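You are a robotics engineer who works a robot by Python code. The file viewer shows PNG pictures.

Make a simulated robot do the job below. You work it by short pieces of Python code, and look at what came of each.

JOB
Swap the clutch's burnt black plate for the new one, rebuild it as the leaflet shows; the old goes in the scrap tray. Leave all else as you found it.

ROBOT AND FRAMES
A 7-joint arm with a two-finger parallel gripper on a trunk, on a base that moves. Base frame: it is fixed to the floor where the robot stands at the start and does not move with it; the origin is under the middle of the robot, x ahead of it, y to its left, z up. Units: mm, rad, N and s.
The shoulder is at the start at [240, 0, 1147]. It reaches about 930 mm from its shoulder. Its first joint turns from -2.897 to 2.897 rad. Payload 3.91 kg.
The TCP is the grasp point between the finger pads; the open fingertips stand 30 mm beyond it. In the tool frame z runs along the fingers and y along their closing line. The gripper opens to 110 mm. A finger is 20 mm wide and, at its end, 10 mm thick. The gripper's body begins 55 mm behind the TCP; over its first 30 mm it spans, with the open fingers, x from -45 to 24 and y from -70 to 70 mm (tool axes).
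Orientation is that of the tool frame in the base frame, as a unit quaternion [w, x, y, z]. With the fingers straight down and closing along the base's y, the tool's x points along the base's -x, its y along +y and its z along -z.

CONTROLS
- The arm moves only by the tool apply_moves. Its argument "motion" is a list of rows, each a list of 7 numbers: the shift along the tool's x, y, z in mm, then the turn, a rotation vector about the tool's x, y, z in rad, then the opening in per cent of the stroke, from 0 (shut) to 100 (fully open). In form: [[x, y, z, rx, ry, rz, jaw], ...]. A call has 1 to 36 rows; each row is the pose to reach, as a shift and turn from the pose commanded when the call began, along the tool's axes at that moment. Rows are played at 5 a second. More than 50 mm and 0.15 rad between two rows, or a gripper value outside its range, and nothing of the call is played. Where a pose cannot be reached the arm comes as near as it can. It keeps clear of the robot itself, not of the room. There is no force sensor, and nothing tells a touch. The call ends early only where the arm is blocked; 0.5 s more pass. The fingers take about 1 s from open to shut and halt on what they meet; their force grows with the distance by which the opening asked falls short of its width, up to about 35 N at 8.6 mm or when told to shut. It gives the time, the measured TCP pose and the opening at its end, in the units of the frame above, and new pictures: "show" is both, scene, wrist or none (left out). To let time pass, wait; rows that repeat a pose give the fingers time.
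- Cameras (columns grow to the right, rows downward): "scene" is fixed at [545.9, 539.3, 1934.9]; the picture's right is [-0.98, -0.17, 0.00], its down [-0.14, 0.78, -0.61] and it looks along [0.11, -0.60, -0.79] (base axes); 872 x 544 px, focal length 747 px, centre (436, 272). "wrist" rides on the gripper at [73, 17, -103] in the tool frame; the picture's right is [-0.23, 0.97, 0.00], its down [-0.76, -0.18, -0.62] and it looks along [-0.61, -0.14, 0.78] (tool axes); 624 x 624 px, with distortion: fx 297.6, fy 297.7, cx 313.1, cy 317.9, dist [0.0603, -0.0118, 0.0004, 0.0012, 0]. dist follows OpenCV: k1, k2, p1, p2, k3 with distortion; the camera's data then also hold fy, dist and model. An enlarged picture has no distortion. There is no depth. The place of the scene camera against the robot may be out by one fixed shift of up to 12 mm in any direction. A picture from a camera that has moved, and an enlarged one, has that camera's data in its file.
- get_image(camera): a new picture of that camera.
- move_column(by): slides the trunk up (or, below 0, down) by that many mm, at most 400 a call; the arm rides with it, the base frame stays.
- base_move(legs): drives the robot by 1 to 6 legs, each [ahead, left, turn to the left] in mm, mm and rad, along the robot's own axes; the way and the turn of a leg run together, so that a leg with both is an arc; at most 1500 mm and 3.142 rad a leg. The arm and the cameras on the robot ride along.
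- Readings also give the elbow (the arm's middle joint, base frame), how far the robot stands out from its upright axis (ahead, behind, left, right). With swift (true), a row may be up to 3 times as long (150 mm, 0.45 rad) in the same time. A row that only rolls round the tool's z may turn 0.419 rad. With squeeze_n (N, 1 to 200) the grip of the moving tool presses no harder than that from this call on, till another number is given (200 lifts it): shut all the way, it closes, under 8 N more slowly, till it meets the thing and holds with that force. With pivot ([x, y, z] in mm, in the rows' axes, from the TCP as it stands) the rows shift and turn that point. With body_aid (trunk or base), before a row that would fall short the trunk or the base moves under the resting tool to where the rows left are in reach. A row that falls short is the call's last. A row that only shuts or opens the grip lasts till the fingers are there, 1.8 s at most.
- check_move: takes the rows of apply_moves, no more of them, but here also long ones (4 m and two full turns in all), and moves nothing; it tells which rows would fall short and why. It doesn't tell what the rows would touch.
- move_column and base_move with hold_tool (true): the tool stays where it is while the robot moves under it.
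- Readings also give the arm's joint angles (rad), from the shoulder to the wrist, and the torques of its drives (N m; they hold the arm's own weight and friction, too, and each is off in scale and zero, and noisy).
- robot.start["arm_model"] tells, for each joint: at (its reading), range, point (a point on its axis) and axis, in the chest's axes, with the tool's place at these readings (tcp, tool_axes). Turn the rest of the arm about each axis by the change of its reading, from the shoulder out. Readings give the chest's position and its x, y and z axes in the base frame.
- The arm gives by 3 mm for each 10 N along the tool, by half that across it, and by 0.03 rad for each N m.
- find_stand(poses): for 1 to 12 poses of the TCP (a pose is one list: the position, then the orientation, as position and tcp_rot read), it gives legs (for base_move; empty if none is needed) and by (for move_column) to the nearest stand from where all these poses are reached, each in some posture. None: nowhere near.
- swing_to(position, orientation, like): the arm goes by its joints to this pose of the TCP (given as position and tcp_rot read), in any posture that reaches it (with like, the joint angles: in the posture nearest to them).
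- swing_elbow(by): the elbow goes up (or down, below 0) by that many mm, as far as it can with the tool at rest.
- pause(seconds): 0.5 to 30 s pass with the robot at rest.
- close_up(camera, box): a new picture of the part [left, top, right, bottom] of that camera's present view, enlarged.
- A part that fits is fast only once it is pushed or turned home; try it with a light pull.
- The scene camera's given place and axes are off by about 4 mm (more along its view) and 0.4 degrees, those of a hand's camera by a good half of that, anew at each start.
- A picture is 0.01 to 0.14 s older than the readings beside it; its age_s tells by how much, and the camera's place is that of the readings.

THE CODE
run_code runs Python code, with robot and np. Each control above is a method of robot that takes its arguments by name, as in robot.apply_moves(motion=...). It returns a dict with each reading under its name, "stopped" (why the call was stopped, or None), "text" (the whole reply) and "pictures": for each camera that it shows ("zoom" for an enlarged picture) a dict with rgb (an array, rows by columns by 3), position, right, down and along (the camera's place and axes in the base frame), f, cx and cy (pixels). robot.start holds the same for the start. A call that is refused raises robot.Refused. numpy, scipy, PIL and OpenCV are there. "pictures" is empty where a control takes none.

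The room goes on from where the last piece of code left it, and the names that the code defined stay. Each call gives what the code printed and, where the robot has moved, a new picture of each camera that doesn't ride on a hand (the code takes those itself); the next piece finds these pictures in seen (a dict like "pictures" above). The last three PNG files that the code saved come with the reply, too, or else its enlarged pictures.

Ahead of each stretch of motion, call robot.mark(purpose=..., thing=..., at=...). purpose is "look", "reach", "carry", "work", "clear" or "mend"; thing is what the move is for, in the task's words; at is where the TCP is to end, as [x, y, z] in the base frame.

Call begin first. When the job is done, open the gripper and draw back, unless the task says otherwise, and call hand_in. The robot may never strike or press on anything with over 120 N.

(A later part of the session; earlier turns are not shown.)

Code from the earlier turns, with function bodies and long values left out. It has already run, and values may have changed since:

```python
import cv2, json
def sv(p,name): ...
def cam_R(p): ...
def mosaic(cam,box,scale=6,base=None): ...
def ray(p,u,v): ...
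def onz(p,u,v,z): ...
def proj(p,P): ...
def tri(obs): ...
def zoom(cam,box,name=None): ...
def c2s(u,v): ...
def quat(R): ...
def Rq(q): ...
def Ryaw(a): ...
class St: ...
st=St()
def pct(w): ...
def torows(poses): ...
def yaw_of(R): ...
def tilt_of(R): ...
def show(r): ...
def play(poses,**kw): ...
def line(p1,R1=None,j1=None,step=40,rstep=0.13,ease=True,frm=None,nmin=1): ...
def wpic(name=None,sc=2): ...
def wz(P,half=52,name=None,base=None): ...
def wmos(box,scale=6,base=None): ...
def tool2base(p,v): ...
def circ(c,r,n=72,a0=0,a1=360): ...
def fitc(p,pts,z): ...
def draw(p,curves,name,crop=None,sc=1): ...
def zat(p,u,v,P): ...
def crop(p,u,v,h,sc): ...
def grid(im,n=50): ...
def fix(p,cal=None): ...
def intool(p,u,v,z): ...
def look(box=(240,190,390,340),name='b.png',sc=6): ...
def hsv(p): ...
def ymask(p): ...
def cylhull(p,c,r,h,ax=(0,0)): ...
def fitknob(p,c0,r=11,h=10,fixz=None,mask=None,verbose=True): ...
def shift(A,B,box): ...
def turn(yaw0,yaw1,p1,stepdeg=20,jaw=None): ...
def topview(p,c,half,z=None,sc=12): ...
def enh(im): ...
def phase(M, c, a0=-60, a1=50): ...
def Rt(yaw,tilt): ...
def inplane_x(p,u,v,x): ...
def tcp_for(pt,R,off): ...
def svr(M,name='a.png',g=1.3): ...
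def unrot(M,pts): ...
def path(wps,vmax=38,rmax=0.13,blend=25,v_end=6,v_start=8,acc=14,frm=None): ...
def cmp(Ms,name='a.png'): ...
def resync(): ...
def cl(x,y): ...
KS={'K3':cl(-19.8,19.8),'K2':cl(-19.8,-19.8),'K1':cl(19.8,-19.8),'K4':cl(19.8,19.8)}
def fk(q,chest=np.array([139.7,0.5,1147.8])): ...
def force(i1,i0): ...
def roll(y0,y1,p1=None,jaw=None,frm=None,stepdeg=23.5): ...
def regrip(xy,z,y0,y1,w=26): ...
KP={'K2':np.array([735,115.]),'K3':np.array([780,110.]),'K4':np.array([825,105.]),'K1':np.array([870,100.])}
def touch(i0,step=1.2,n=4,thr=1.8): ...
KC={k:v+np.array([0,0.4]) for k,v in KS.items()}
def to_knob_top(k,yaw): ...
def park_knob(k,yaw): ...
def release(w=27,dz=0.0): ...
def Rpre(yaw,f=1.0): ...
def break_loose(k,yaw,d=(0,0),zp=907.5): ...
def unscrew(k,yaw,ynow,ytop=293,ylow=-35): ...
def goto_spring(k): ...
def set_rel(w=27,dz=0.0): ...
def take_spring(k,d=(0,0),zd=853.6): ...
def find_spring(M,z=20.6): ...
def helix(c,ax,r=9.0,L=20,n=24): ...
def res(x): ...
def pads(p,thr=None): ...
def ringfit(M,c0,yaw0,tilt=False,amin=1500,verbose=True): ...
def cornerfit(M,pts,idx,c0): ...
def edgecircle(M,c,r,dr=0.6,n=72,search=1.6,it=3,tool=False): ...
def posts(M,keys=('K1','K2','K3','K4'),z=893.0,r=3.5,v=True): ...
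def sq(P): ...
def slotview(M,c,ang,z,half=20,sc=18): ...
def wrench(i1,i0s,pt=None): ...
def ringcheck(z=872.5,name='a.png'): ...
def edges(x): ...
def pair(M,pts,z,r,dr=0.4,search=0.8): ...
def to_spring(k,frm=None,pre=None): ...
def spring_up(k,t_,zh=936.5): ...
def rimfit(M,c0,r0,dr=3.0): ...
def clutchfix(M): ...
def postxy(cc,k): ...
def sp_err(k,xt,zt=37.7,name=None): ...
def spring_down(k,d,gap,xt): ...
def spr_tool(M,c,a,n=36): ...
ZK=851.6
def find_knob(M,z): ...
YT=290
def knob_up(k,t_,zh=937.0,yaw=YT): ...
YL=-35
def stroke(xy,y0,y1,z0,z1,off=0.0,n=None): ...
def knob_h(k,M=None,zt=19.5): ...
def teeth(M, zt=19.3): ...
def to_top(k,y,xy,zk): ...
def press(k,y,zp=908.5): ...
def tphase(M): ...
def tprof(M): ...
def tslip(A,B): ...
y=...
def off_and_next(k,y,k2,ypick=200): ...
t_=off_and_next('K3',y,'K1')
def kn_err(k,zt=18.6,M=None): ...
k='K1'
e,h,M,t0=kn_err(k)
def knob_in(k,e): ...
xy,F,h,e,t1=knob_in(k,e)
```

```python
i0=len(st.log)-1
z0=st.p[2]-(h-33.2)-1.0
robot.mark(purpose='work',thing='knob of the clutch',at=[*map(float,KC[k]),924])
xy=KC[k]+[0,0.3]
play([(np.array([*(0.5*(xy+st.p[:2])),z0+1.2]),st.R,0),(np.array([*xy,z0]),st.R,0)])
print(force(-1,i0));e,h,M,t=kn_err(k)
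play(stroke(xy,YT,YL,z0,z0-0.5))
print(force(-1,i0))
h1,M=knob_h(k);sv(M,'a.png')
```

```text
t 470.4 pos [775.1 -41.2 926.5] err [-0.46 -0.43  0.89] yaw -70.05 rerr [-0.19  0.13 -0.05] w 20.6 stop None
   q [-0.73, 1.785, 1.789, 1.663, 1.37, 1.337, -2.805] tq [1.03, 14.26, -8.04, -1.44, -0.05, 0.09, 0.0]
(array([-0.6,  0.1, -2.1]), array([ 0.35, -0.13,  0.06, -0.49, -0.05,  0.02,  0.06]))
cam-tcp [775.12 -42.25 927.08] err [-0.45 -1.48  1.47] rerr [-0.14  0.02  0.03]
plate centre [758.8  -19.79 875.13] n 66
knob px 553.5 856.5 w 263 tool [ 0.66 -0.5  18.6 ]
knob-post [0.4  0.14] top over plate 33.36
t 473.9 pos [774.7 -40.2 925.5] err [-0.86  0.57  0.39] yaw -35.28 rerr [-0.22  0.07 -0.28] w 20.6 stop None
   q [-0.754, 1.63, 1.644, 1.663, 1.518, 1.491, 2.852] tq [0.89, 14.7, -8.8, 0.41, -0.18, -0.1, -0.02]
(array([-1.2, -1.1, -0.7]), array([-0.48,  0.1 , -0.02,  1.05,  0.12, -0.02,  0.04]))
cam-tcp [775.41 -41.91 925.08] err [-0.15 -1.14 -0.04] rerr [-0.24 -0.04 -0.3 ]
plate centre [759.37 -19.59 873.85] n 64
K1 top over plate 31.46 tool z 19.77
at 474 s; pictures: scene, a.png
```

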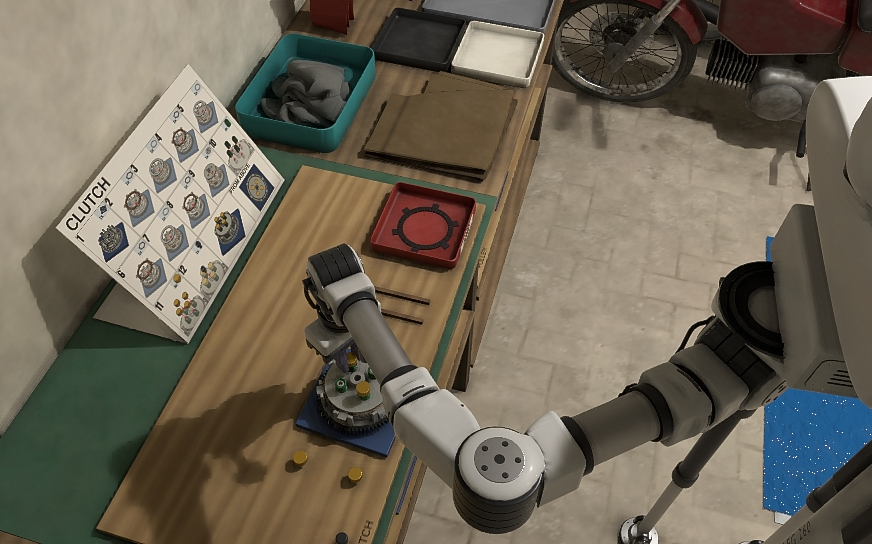

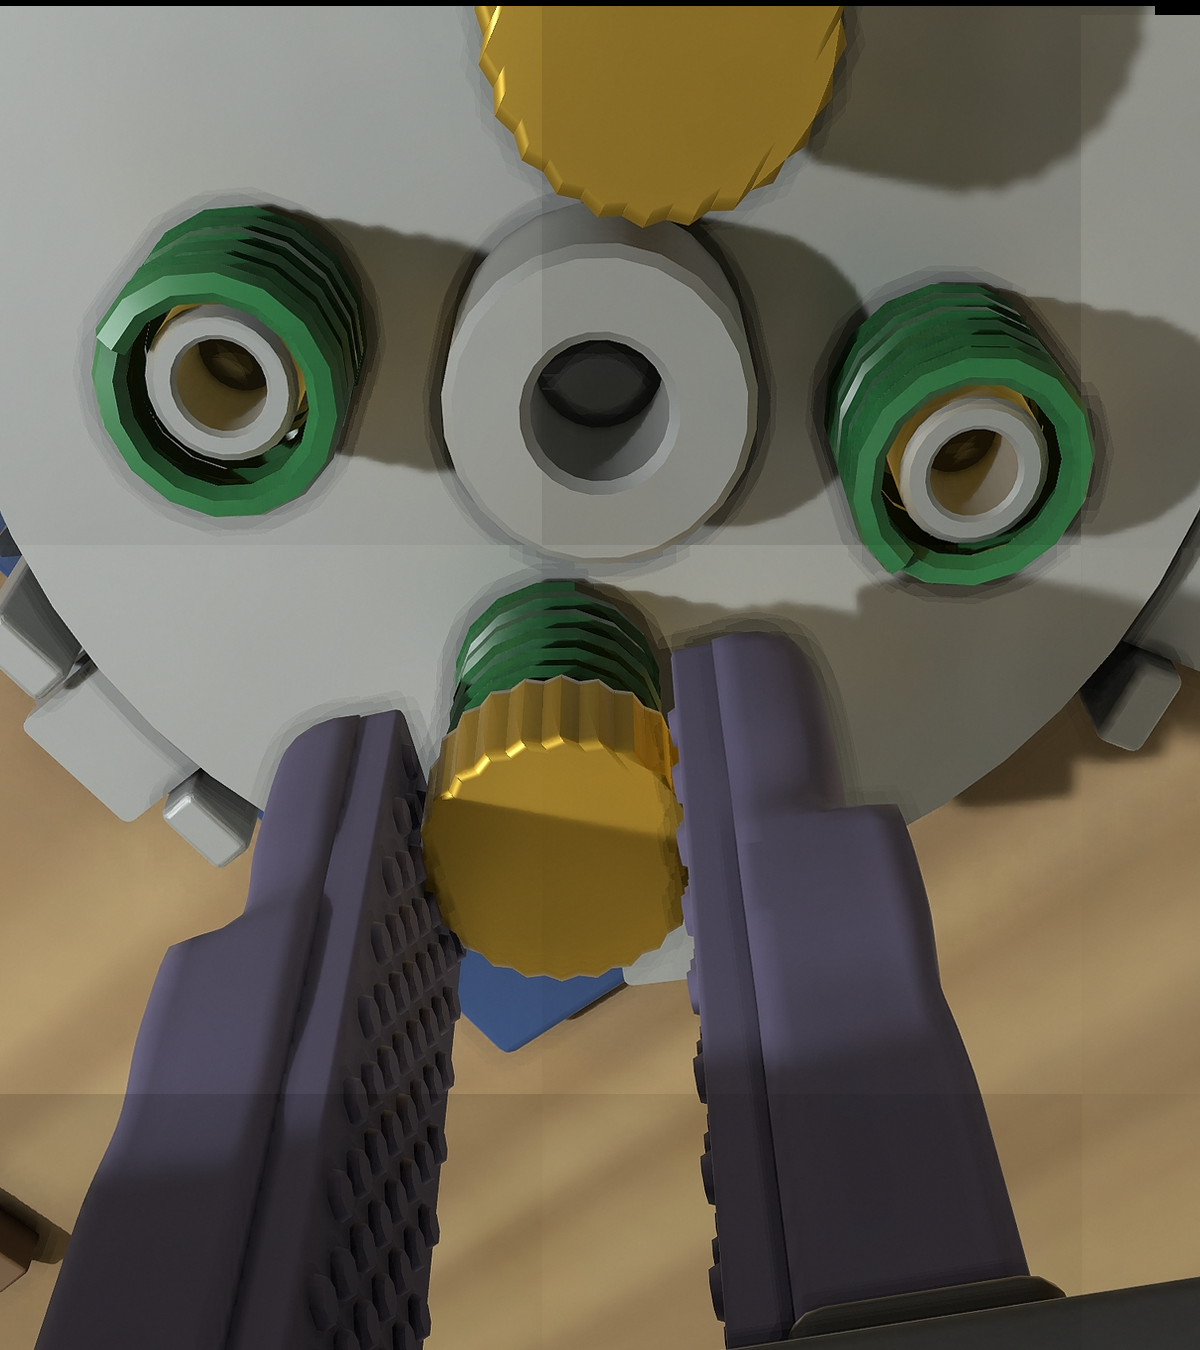

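```python
def run_down(k,xy,zk=925.6,n=3):
    for s in range(n):
        play(regrip(xy,zk,YL,YT))
        i0=len(st.log)-1
        play(stroke(xy,YT,YL,zk,zk-0.72));zk-=0.72
        h,M=knob_h(k);print('J7',st.log[-1][6][6])
        if st.log[-1][6][6]>0.04: break
    sv(M,'a.png');return zk
zk=run_down(k,xy)
```

```text
t 478.5 pos [774.4 -39.9 925.1] err [-1.16  0.87 -0.5 ] yaw -69.89 rerr [ 0.09 -0.07  0.11] w 20.4 stop None
   q [-0.733, 1.772, 1.785, 1.669, 1.389, 1.34, -2.813] tq [0.96, 14.72, -9.39, -0.58, -0.33, 0.11, 0.02]
t 481.7 pos [775.1 -40.9 924.5] err [-0.46 -0.13 -0.38] yaw -35.17 rerr [ 0.18 -0.18 -0.17] w 20.4 stop None
   q [-0.752, 1.634, 1.653, 1.667, 1.518, 1.485, 2.843] tq [0.67, 15.35, -9.79, -0.25, 0.1, 0.05, -0.04]
cam-tcp [776.24 -40.52 924.84] err [ 0.68  0.25 -0.04] rerr [ 0.22 -0.06  0.01]
plate centre [760.67 -17.99 874.99] n 62
K1 top over plate 30.69 tool z 19.16
J7 -0.04
t 486.0 pos [775.5 -41.4 924.4] err [-0.06 -0.63 -0.48] yaw -69.89 rerr [ 0.03 -0.16  0.11] w 20.4 stop None
   q [-0.731, 1.777, 1.785, 1.667, 1.384, 1.34, -2.813] tq [0.12, 15.62, -8.93, -1.44, 0.15, 0.13, -0.05]
t 489.2 pos [775.2 -40.8 924.6] err [-0.36 -0.03  0.44] yaw -35.02 rerr [ 0.11 -0.03 -0.02] w 20.3 stop None
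   q [-0.752, 1.613, 1.646, 1.663, 1.538, 1.492, 2.843] tq [1.08, 15.71, -9.51, -0.2, -0.15, 0.27, -0.02]
cam-tcp [775.66 -42.11 923.  ] err [ 0.1  -1.34 -1.16] rerr [ 0.1  -0.11  0.03]
plate centre [759.45 -19.43 874.04] n 62
K1 top over plate 29.42 tool z 19.54
J7 -0.02
t 493.7 pos [774.3 -40.4 923. ] err [-1.26  0.37 -1.16] yaw -69.80 rerr [0.  0.  0.2] w 20.2 stop None
   q [-0.733, 1.766, 1.784, 1.667, 1.393, 1.344, -2.813] tq [0.38, 15.36, -9.31, -1.4, 0.04, 0.01, 0.01]
t 497.0 pos [774.1 -41.2 920.1] err [-1.46 -0.43 -3.34] yaw -35.38 rerr [-0.22  0.07 -0.38] w 20.2 stop None
   q [-0.754, 1.628, 1.655, 1.663, 1.517, 1.482, 2.854] tq [-0.19, 16.42, -10.29, -1.35, 0.53, 0.0, 0.0]
cam-tcp [774.68 -40.51 922.77] err [-0.88  0.26 -0.67] rerr [-0.21  0.15 -0.36]
plate centre [758.98 -18.4  874.93] n 61
K1 top over plate 28.85 tool z 19.0
J7 0.0
at 497 s; pictures: scene, a.png
```

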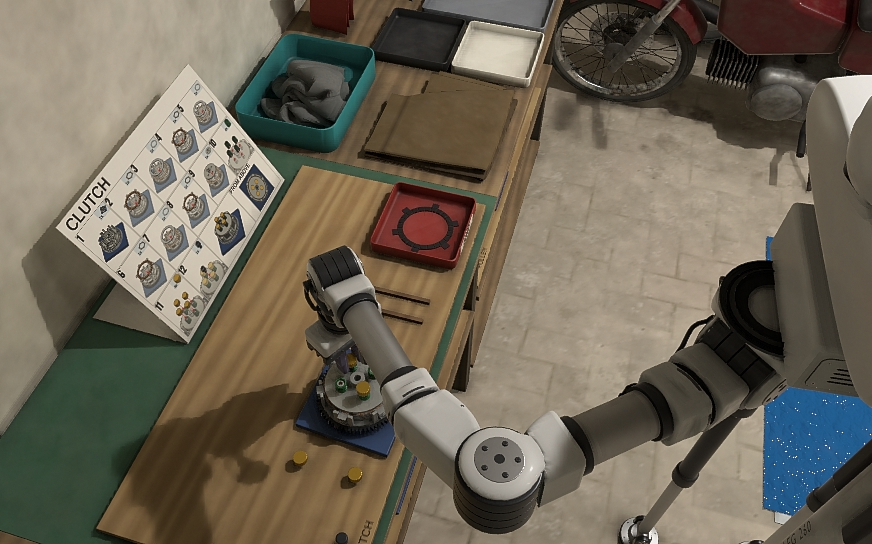

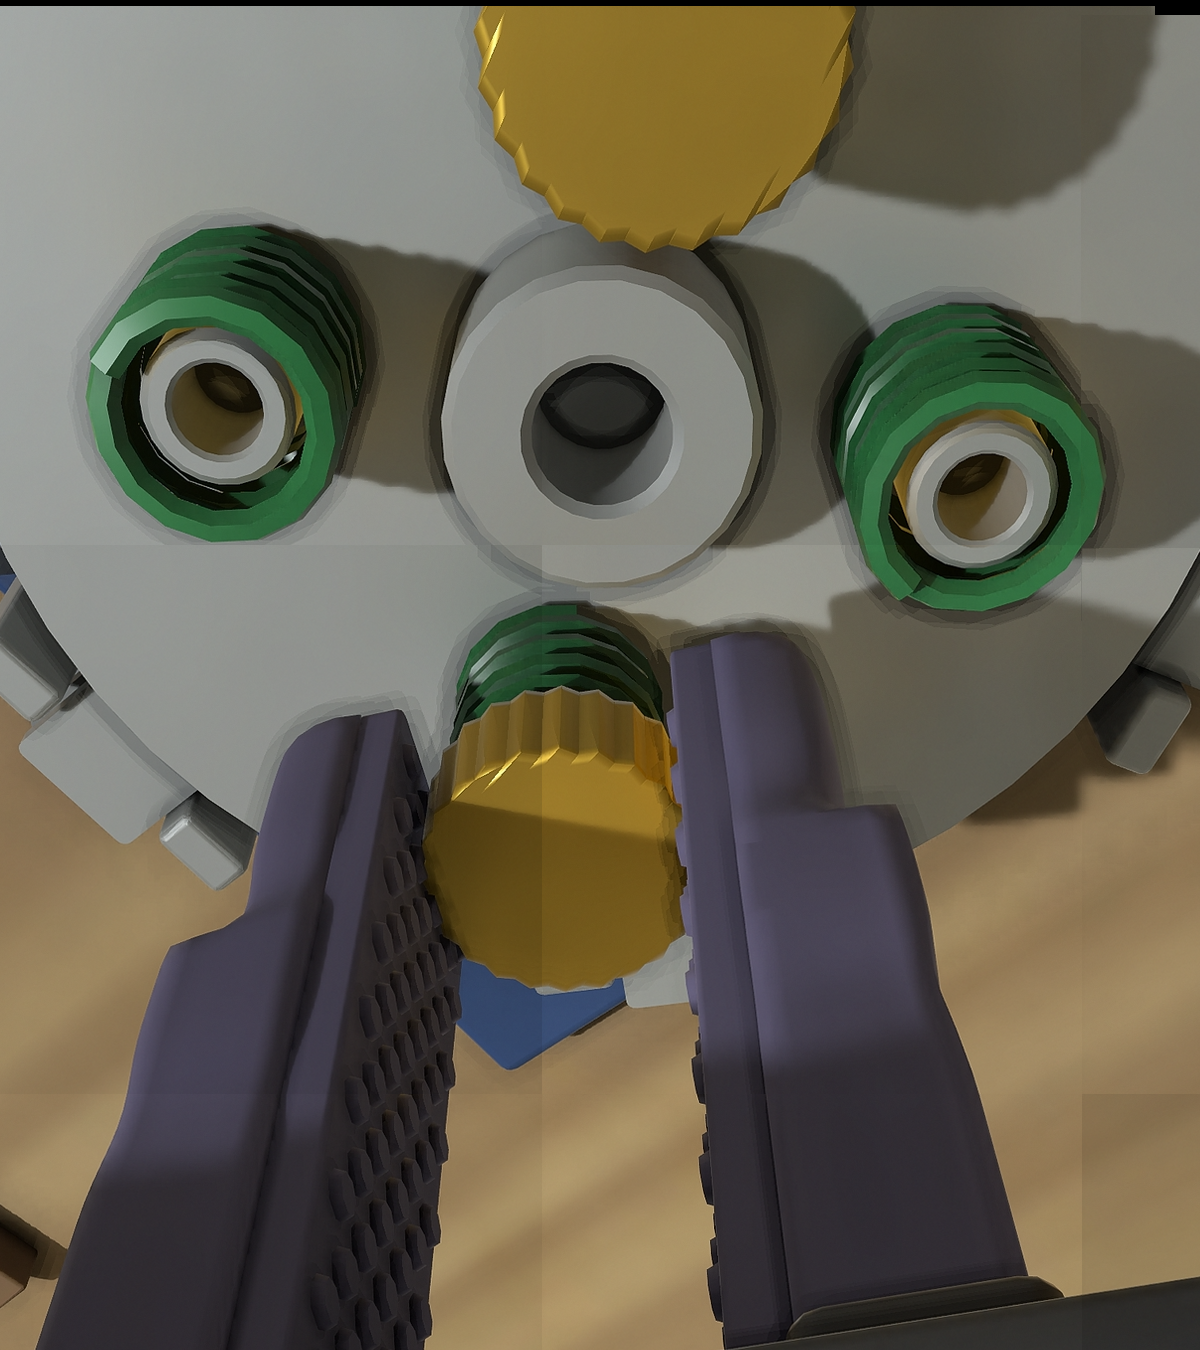

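```python
def last_stroke(k,xy,zk,step=46):
    play(regrip(xy,zk,YL,YT));y=YT
    while y-step>=YL:
        play(stroke(xy,y,y-step,zk,zk-0.1,n=2 if step>24 else 1));y-=step;zk-=0.1
        print('turned',YT-y,'J7',st.log[-1][6][6])
        if st.log[-1][6][6]>=0.085: break
    return y,zk
y,zk=last_stroke(k,xy,zk+0.2)
```

```text
t 501.4 pos [774.9 -40.6 924.8] err [-0.66  0.17  1.16] yaw -70.21 rerr [-0.13 -0.19 -0.21] w 20.1 stop None
   q [-0.735, 1.759, 1.78, 1.667, 1.398, 1.346, -2.812] tq [0.45, 15.14, -9.4, -1.48, 0.12, 0.01, -0.01]
t 502.3 pos [774.9 -40.6 924.6] err [-0.66  0.17  1.06] yaw -116.15 rerr [-0.26 -0.02 -0.15] w 20.1 stop None
   q [-0.74, 1.73, 1.752, 1.665, 1.426, 1.375, -2.011] tq [0.57, 15.08, -9.45, -1.28, 0.12, 0.06, 0.01]
turned 46 J7 0.01
t 503.1 pos [775.  -40.6 924.5] err [-0.56  0.17  1.06] yaw -161.94 rerr [-0.13  0.1   0.06] w 20.1 stop None
   q [-0.745, 1.707, 1.719, 1.663, 1.445, 1.412, -1.213] tq [1.14, 15.04, -9.41, -0.92, 0.01, -0.01, 0.1]
turned 92 J7 0.1
at 503 s; pictures: scene
```

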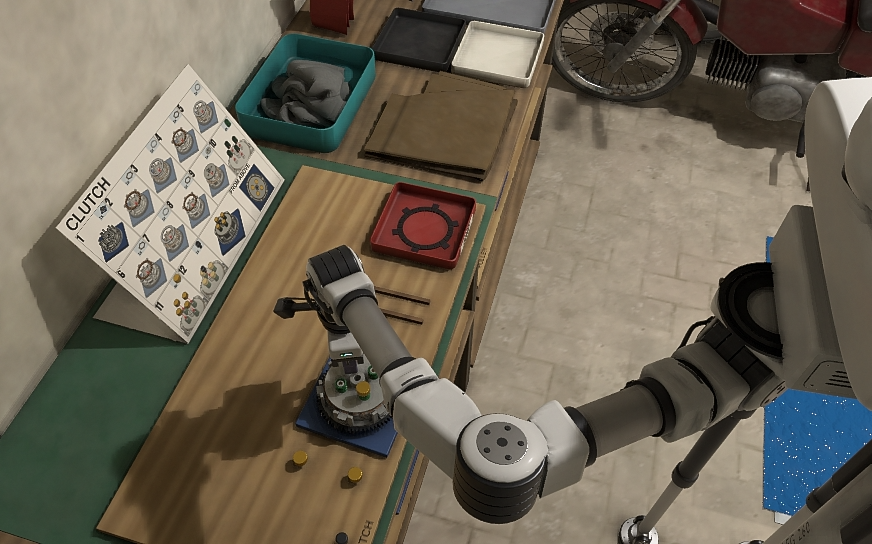

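```python
robot.mark(purpose='work',thing='knob of the clutch',at=[float(KC['K1'][0]),float(KC['K1'][1]),935.0])
to_top('K1',y,xy,zk)
i0=press('K1',y)
A=look(name='a.png')
play([(st.p.copy(),Rpre(y-a),st.jaw) for a in (4,11,19,27,35,43,51,59,67,75,83,90)]);y-=90
print('J7',st.log[-1][6][6],force(-1,i0))
B=look(name='b.png');print(tslip(A,B))
```

```text
t 505.7 pos [776.  -42.1 936.4] err [ 0.44 -1.03  0.4 ] yaw -162.05 rerr [-0.13  0.1  -0.05] w 1.8 stop None
   q [-0.744, 1.724, 1.7, 1.662, 1.426, 1.428, -1.213] tq [0.48, 14.86, -9.01, -1.03, 0.12, -0.06, -0.04]
t 507.5 pos [774.3 -42.1 934.9] err [-0.46 -2.83 26.4 ] yaw -161.94 rerr [-0.37 -0.93  0.06] w 1.9 stop None
   q [-0.74, 1.717, 1.709, 1.656, 1.435, 1.421, -1.21] tq [0.49, -3.99, 12.51, 1.28, 0.29, -0.16, 0.0]
(array([  1. ,   0.3, -54. ]), array([ 0.22,  0.85,  0.55, -0.2 , -0.06, -0.03,  0.04]))
cam-tcp [775.25 -41.52 935.15] err [ 0.49 -2.25 26.65] rerr [-0.3  -0.83  0.03]
t 510.2 pos [774.1 -40.1 935.7] err [-0.66 -0.83 27.2 ] yaw 108.39 rerr [-0.21 -0.96  0.39] w 1.9 stop None
   q [-0.747, 1.686, 1.677, 1.66, 1.468, 1.454, 0.349] tq [1.56, -2.93, 11.9, 1.86, 0.23, -0.59, 0.16]
J7 0.16 (array([  1.6,  -1.5, -52.8]), array([ 0.35,  1.51,  0.78,  0.79,  0.07, -0.04,  0.2 ]))
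cam-tcp [774.45 -39.91 935.79] err [-0.31 -0.65 27.29] rerr [-0.09 -0.96  0.53]
(0.4411764705882353, np.float64(0.96))
at 510 s; pictures: scene, a.png, b.png
```

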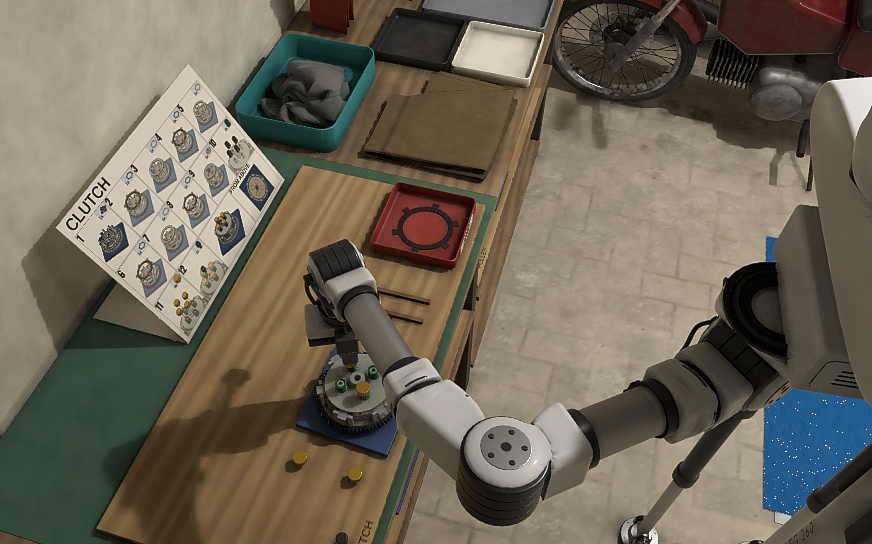

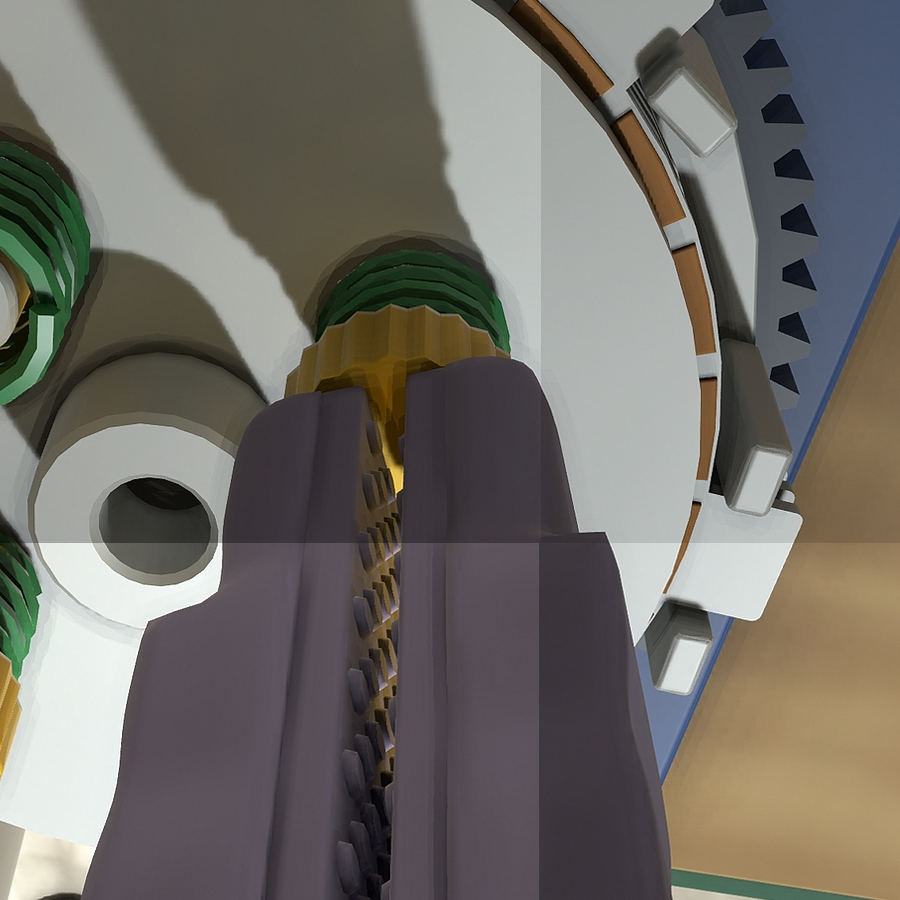

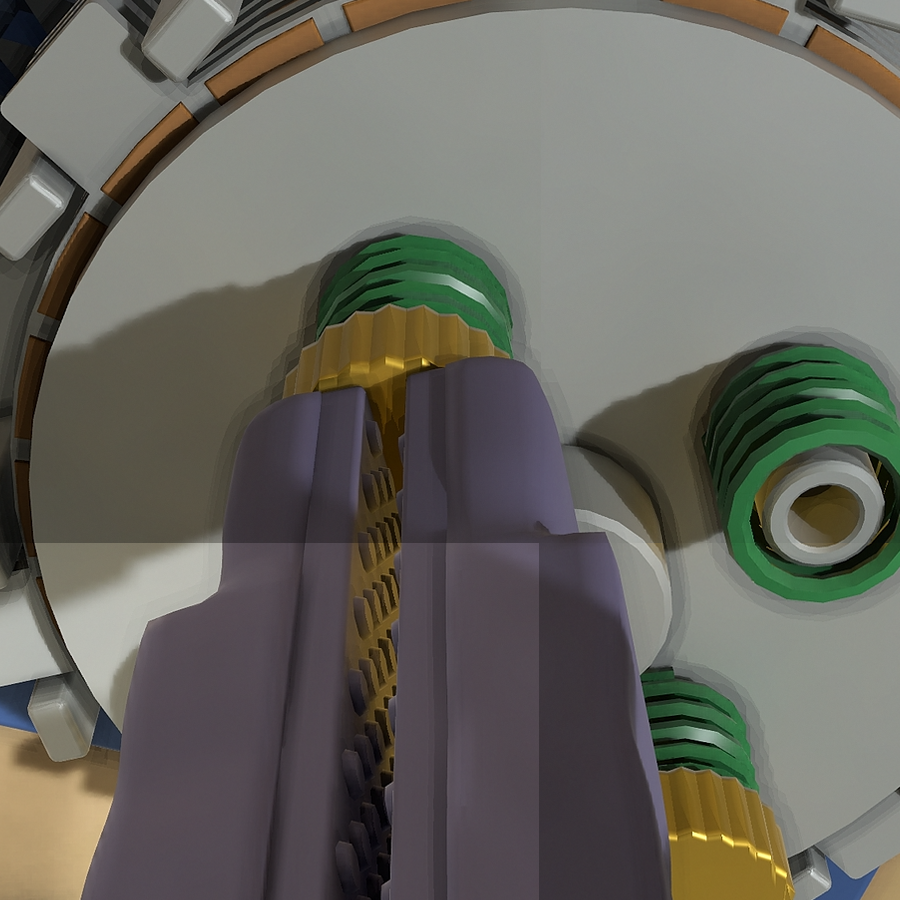

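```python
def finish(y,maxdeg=140):
    A=look(name=None);y0=y
    while y-11>=-35 and y0-y<maxdeg:
        j=st.log[-1][6][6]
        aa=(6,14,22) if j<0.2 and y-22>=-35 else (5.5,11)
        play([(st.p.copy(),Rpre(y-a),st.jaw) for a in aa]);y-=aa[-1]
        B=look(name=None);s=tslip(A,B);j=st.log[-1][6][6]
        print('y',y,'J7',j,'slip',s)
        if j>0.4 or s[0]>4 or s[1]<0.7: break
        A=B
    sv(B,'b.png');return y
y=finish(y)
```

```text
cam-tcp [774.45 -39.91 935.79] err [-0.31 -0.65 27.29] rerr [-0.09 -0.96  0.53]
t 511.2 pos [774.3 -39.9 935.6] err [-0.46 -0.63 27.1 ] yaw 86.60 rerr [-0.2  -0.71  0.6 ] w 1.9 stop None
   q [-0.745, 1.681, 1.672, 1.656, 1.471, 1.463, 0.731] tq [2.85, -3.56, 11.33, 1.8, -0.08, -1.09, 0.28]
cam-tcp [774.82 -39.88 935.81] err [ 0.06 -0.62 27.31] rerr [-0.12 -0.84  0.69]
y 86 J7 0.28 slip (0.4411764705882353, np.float64(0.97))
t 511.9 pos [774.4 -39.8 935.6] err [-0.36 -0.53 27.1 ] yaw 75.46 rerr [ 0.01 -0.82  0.46] w 1.9 stop None
   q [-0.747, 1.677, 1.67, 1.658, 1.475, 1.464, 0.923] tq [1.74, -2.52, 11.17, 2.08, 0.14, -0.48, 0.32]
cam-tcp [774.68 -41.28 934.35] err [-0.08 -2.01 25.85] rerr [-0.14 -0.84  0.62]
y 75 J7 0.32 slip (0.4411764705882353, np.float64(0.97))
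t 512.6 pos [774.4 -39.7 935.6] err [-0.36 -0.43 27.1 ] yaw 64.68 rerr [-0.05 -1.    0.68] w 1.9 stop None
   q [-0.747, 1.676, 1.667, 1.658, 1.477, 1.466, 1.114] tq [2.38, -3.03, 11.98, 1.79, 0.25, -0.5, 0.32]
cam-tcp [775.98 -40.45 935.21] err [ 1.22 -1.18 26.71] rerr [-0.2  -0.93  0.66]
y 64 J7 0.32 slip (0.0, np.float64(0.97))
t 513.3 pos [774.5 -39.7 935.5] err [-0.26 -0.43 27.  ] yaw 53.85 rerr [-0.09 -1.01  0.85] w 1.9 stop None
   q [-0.747, 1.672, 1.665, 1.658, 1.478, 1.47, 1.302] tq [2.03, -3.19, 12.0, 1.83, 0.24, -0.58, 0.33]
cam-tcp [774.81 -40.4  934.43] err [ 0.05 -1.13 25.93] rerr [-0.18 -0.87  0.93]
y 53 J7 0.33 slip (0.0, np.float64(0.97))
t 514.0 pos [774.6 -39.8 935.5] err [-0.16 -0.53 27.  ] yaw 42.71 rerr [ 0.03 -0.83  0.71] w 1.9 stop None
   q [-0.745, 1.67, 1.663, 1.656, 1.482, 1.473, 1.494] tq [2.97, -3.25, 11.43, 2.09, 0.18, -0.81, 0.32]
cam-tcp [775.86 -40.52 935.54] err [ 1.1  -1.25 27.04] rerr [ 0.01 -0.82  0.88]
y 42 J7 0.32 slip (-0.4411764705882353, np.float64(0.97))
t 514.7 pos [774.6 -39.7 935.5] err [-0.16 -0.43 27.  ] yaw 31.91 rerr [-0.18 -1.02  0.91] w 1.9 stop None
   q [-0.749, 1.667, 1.66, 1.66, 1.485, 1.471, 1.682] tq [1.47, -3.7, 11.93, 2.63, -0.15, -0.13, 0.44]
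cam-tcp [774.11 -41.11 935.11] err [-0.65 -1.84 26.61] rerr [-0.12 -1.1   0.98]
y 31 J7 0.44 slip (0.0, np.float64(0.96))
at 515 s; pictures: scene, b.png
```

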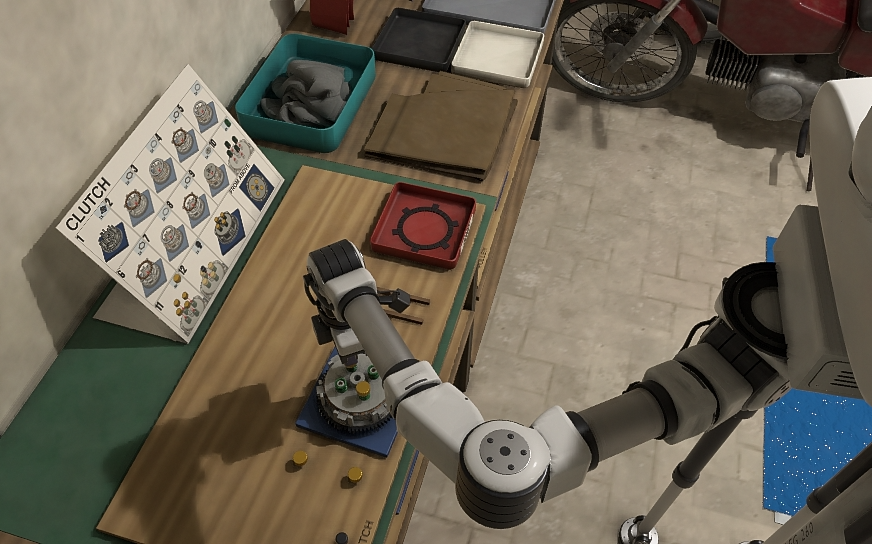

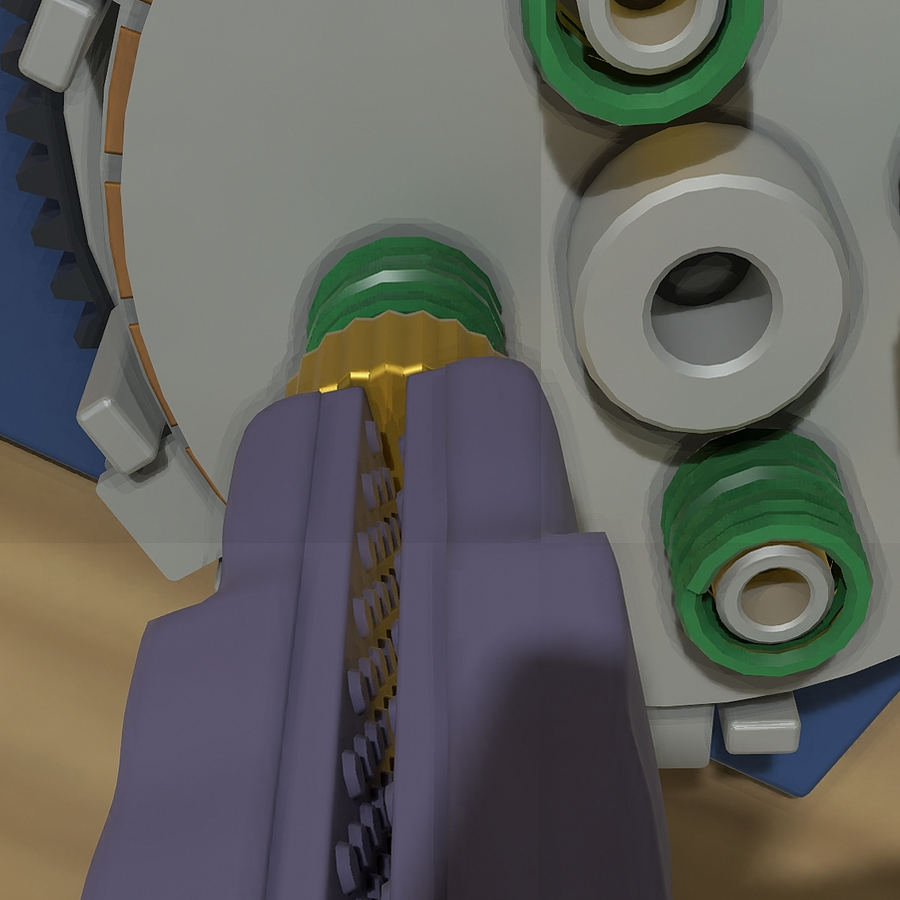

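```python
A=look(name=None)
play([(st.p.copy(),Rpre(y-a),st.jaw) for a in (3.5,7)]);y-=7
B=look(name='b.png');print(y,st.log[-1][6][6],tslip(A,B))
```

```text
cam-tcp [774.11 -41.11 935.11] err [-0.65 -1.84 26.61] rerr [-0.12 -1.1   0.98]
t 515.3 pos [774.9 -40.4 935.3] err [ 0.14 -1.13 26.8 ] yaw 25.07 rerr [-0.32 -1.05  1.07] w 1.9 stop None
   q [-0.75, 1.665, 1.658, 1.66, 1.485, 1.473, 1.803] tq [1.41, -2.96, 11.42, 2.42, -0.15, -0.09, 0.34]
cam-tcp [775.45 -41.15 933.61] err [ 0.69 -1.89 25.11] rerr [-0.36 -0.98  1.26]
24 0.34 (-0.4411764705882353, np.float64(0.96))
at 515 s; pictures: scene, b.png
```

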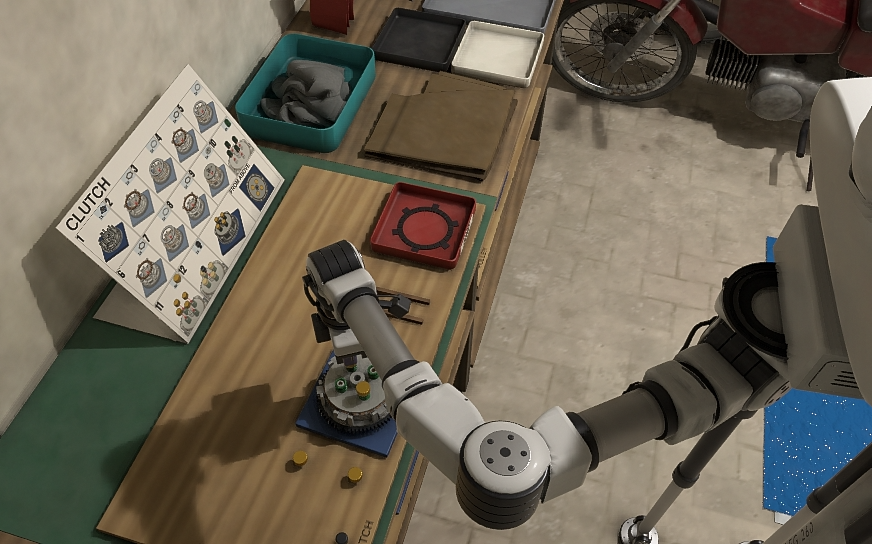

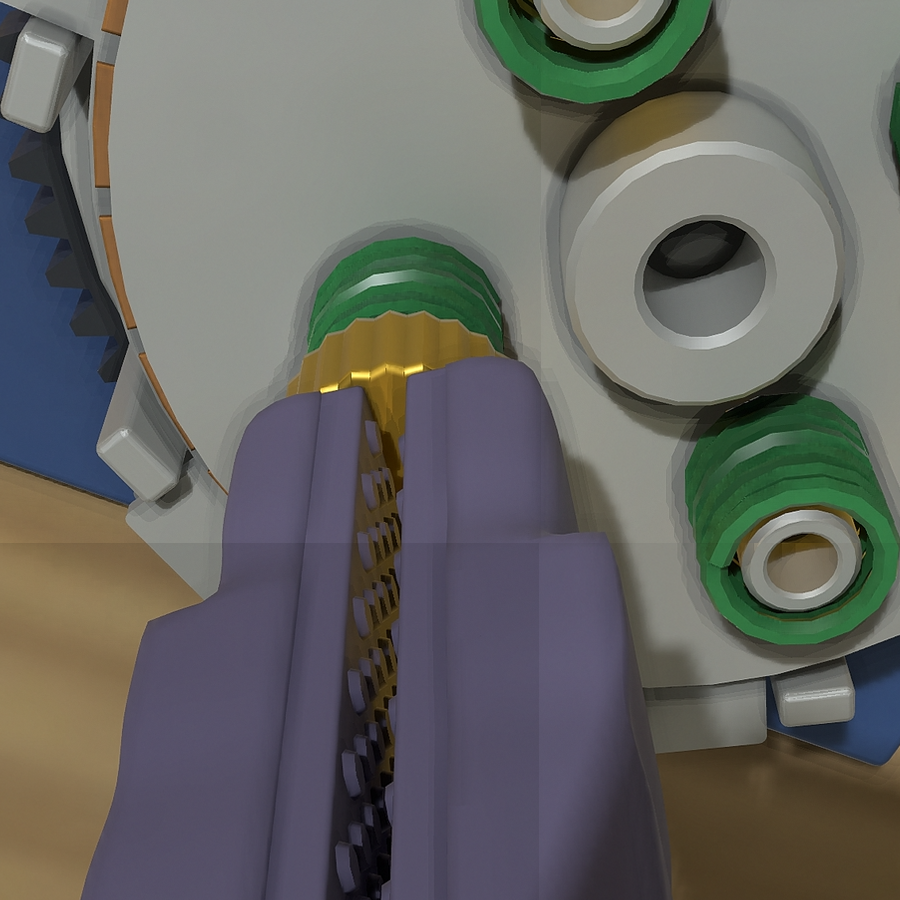

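```python
Z=zoom('scene',(285,340,415,465)) if 'camera' in zoom.__code__.co_varnames or zoom.__code__.co_argcount>1 else None
```

```text
at 515 s; pictures: 1888_zoom.png
```

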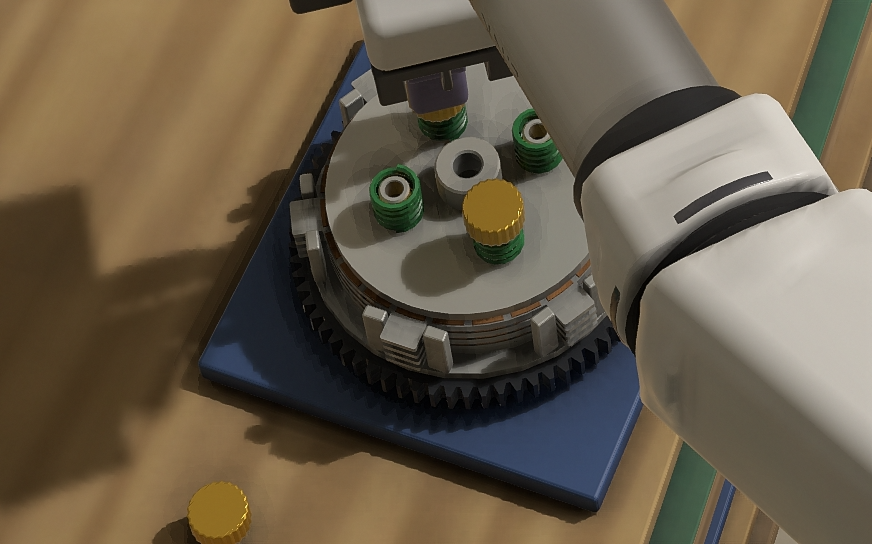

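```python
M=look(box=(215,140,415,365),sc=6,name=None)
cc=clutchfix(M)
T=topview(M,cc,75,z=cc[2]+20.5,sc=6)
im=T.copy()
for kk in KC:
    p=postxy(cc,kk);u=(cc[1]+75-p[1])*6;v=(cc[0]+75-p[0])*6
    cv2.circle(im,(int(u),int(v)),30,(255,0,0),1)
from PIL import Image
Image.fromarray(im).save('a.png')
sv(M,'b.png')
```

```text
cam-tcp [775.45 -41.15 933.61] err [ 0.69 -1.89 25.11] rerr [-0.36 -0.98  1.26]
plate centre [760.1  -18.97 873.22] n 113
at 515 s; pictures: a.png, b.png
```

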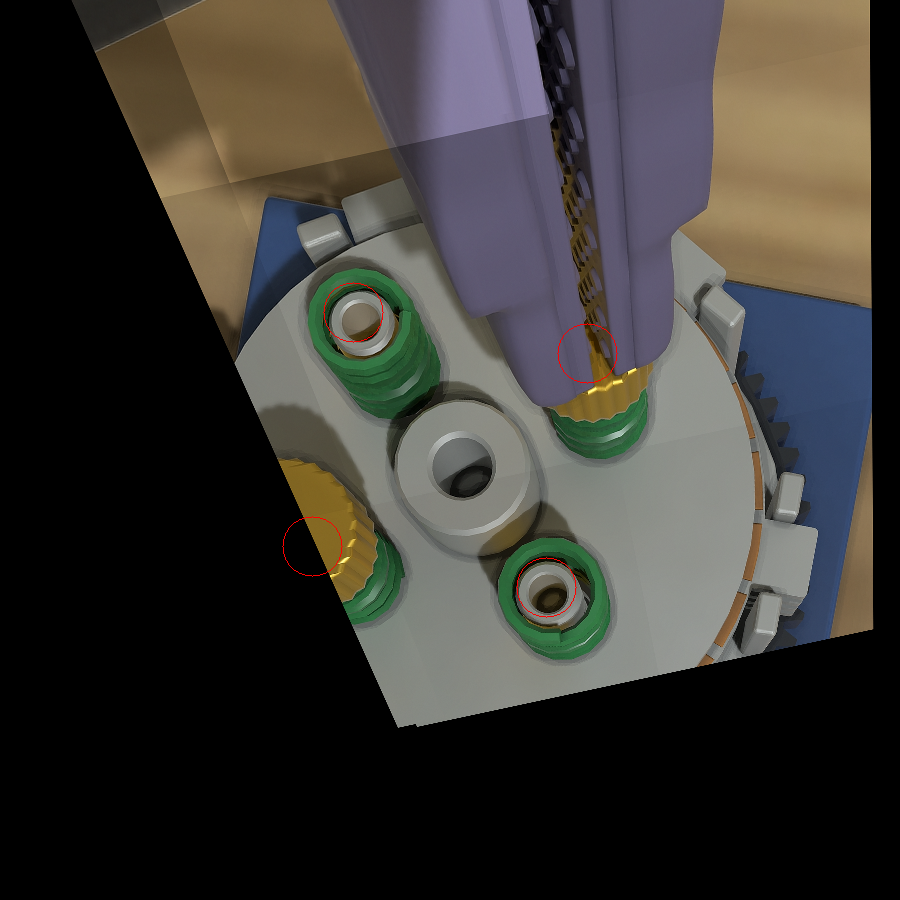

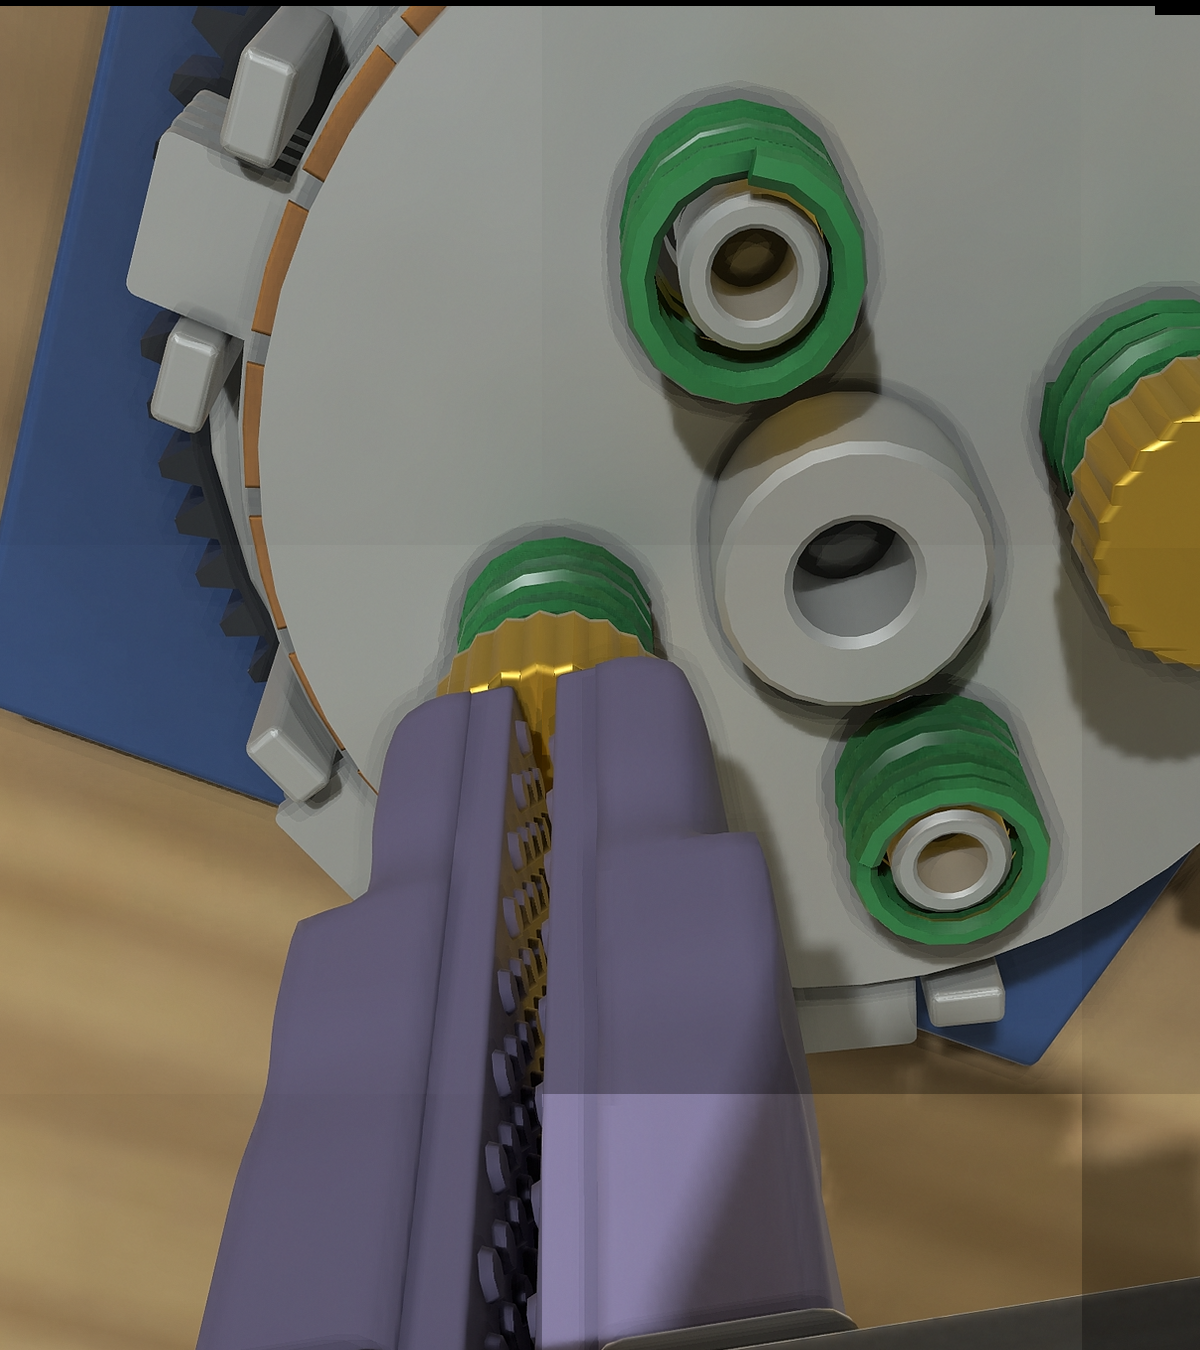

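```python
def finish2(y,maxdeg=60,thr=0.46):
    A=look(name=None);y0=y
    while y-11>=-35 and y0-y<maxdeg:
        play([(st.p.copy(),Rpre(y-a),st.jaw) for a in (5.5,11)]);y-=11
        B=look(name=None);s=tslip(A,B);j=st.log[-1][6][6]
        print('y',y,'J7',j,'slip',s)
        if j>thr or s[0]>2 or s[1]<0.7: break
        A=B
    sv(B,'b.png');return y
y=finish2(y)
```

```text
cam-tcp [775.45 -41.15 933.61] err [ 0.69 -1.89 25.11] rerr [-0.36 -0.98  1.26]
t 516.0 pos [773.3 -42.1 934.3] err [-1.46 -2.83 25.8 ] yaw 13.89 rerr [-0.17 -0.78  0.89] w 1.9 stop None
   q [-0.747, 1.662, 1.656, 1.655, 1.484, 1.478, 2.002] tq [0.9, -2.73, 12.09, 1.7, 0.46, -0.44, 0.43]
cam-tcp [775.07 -41.15 934.79] err [ 0.31 -1.88 26.29] rerr [-0.33 -0.69  0.73]
y 13 J7 0.43 slip (2.2058823529411766, np.float64(0.94))
at 516 s; pictures: scene, b.png
```

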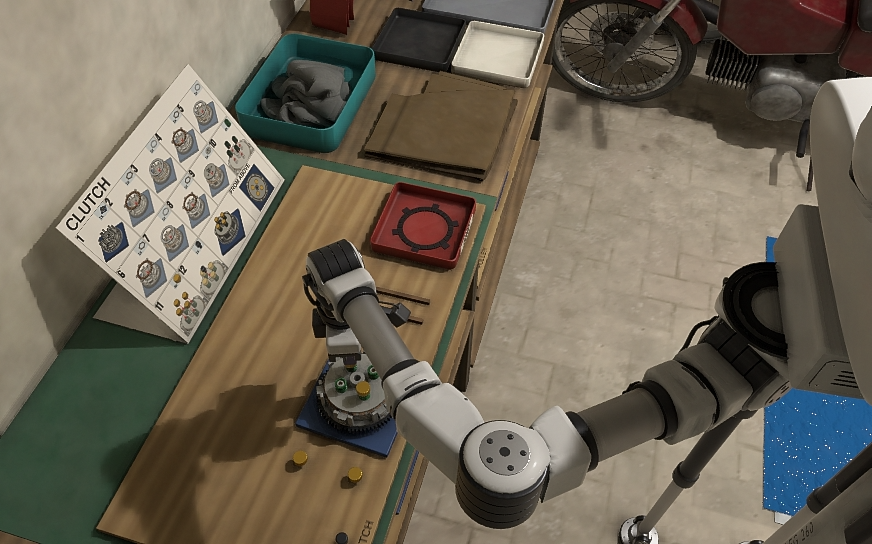

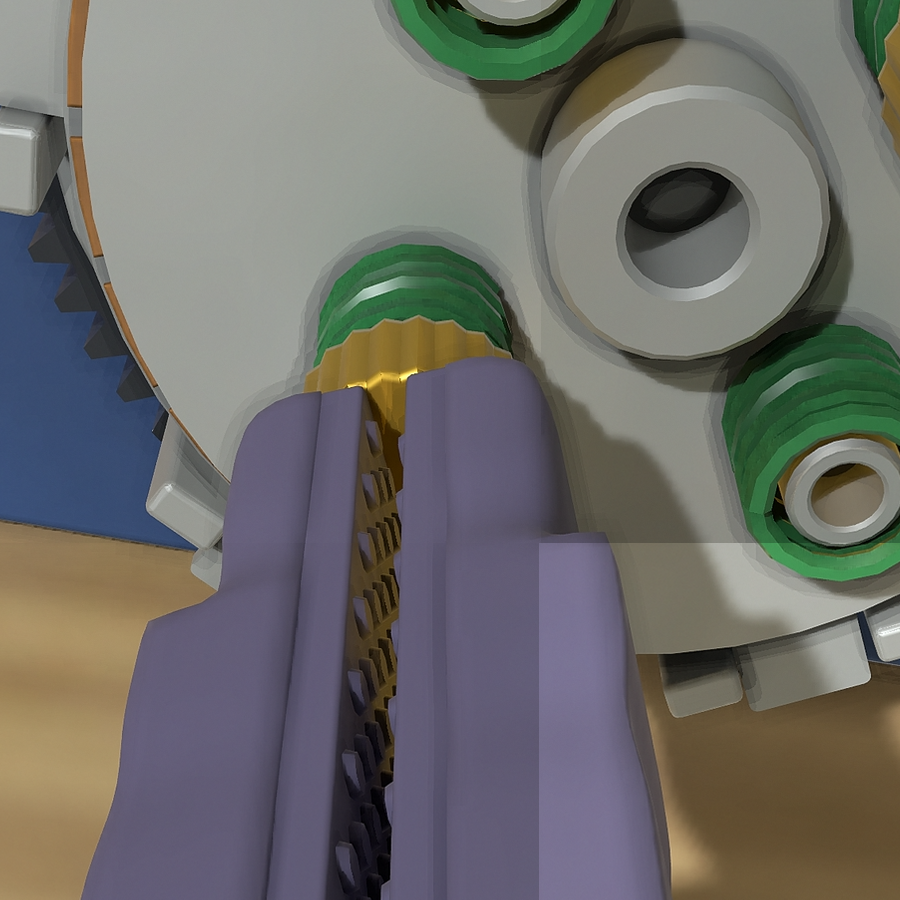

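```python
print(KP,KS)
t_=off_and_next('K1',y,'K2');print(t_)
```

```text
{'K2': array([734.6, 114.6]), 'K3': array([780., 110.]), 'K4': array([825., 105.]), 'K1': array([870.3,  98.3])} {'K3': array([743.03911021,   4.66713015]), 'K2': array([736.33286985, -34.36088979]), 'K1': array([775.36088979, -41.06713015]), 'K4': array([782.06713015,  -2.03911021])}
t 517.7 pos [773.5 -41.7 937.4] err [-0.1 -0.4 -0.1] yaw 13.55 rerr [-0.01  0.11 -0.25] w 2.1 stop None
   q [-0.754, 1.674, 1.649, 1.67, 1.475, 1.484, 1.997] tq [0.56, 15.01, -9.4, -0.53, 0.08, -0.03, -0.07]
t 523.3 pos [734.5 114.6 850. ] err [-0.1  0.  -1.6] yaw -160.08 rerr [ 0.09  0.13 -0.08] w 28.9 stop None
   q [-1.068, 1.655, 1.868, 1.752, 1.538, 1.267, -1.011] tq [0.28, 14.46, -9.12, 0.01, 0.09, -0.08, 0.01]
cam-tcp [734.15 113.71 850.56] err [-0.45 -0.89 -1.04] rerr [-0.04  0.19 -0.07]
knob px 406.5 554.5 w 285 tool [ 0.78 -0.23 18.6 ]
[ 0.78102914 -0.2275736  18.6       ]
at 523 s; pictures: scene, b.png
```

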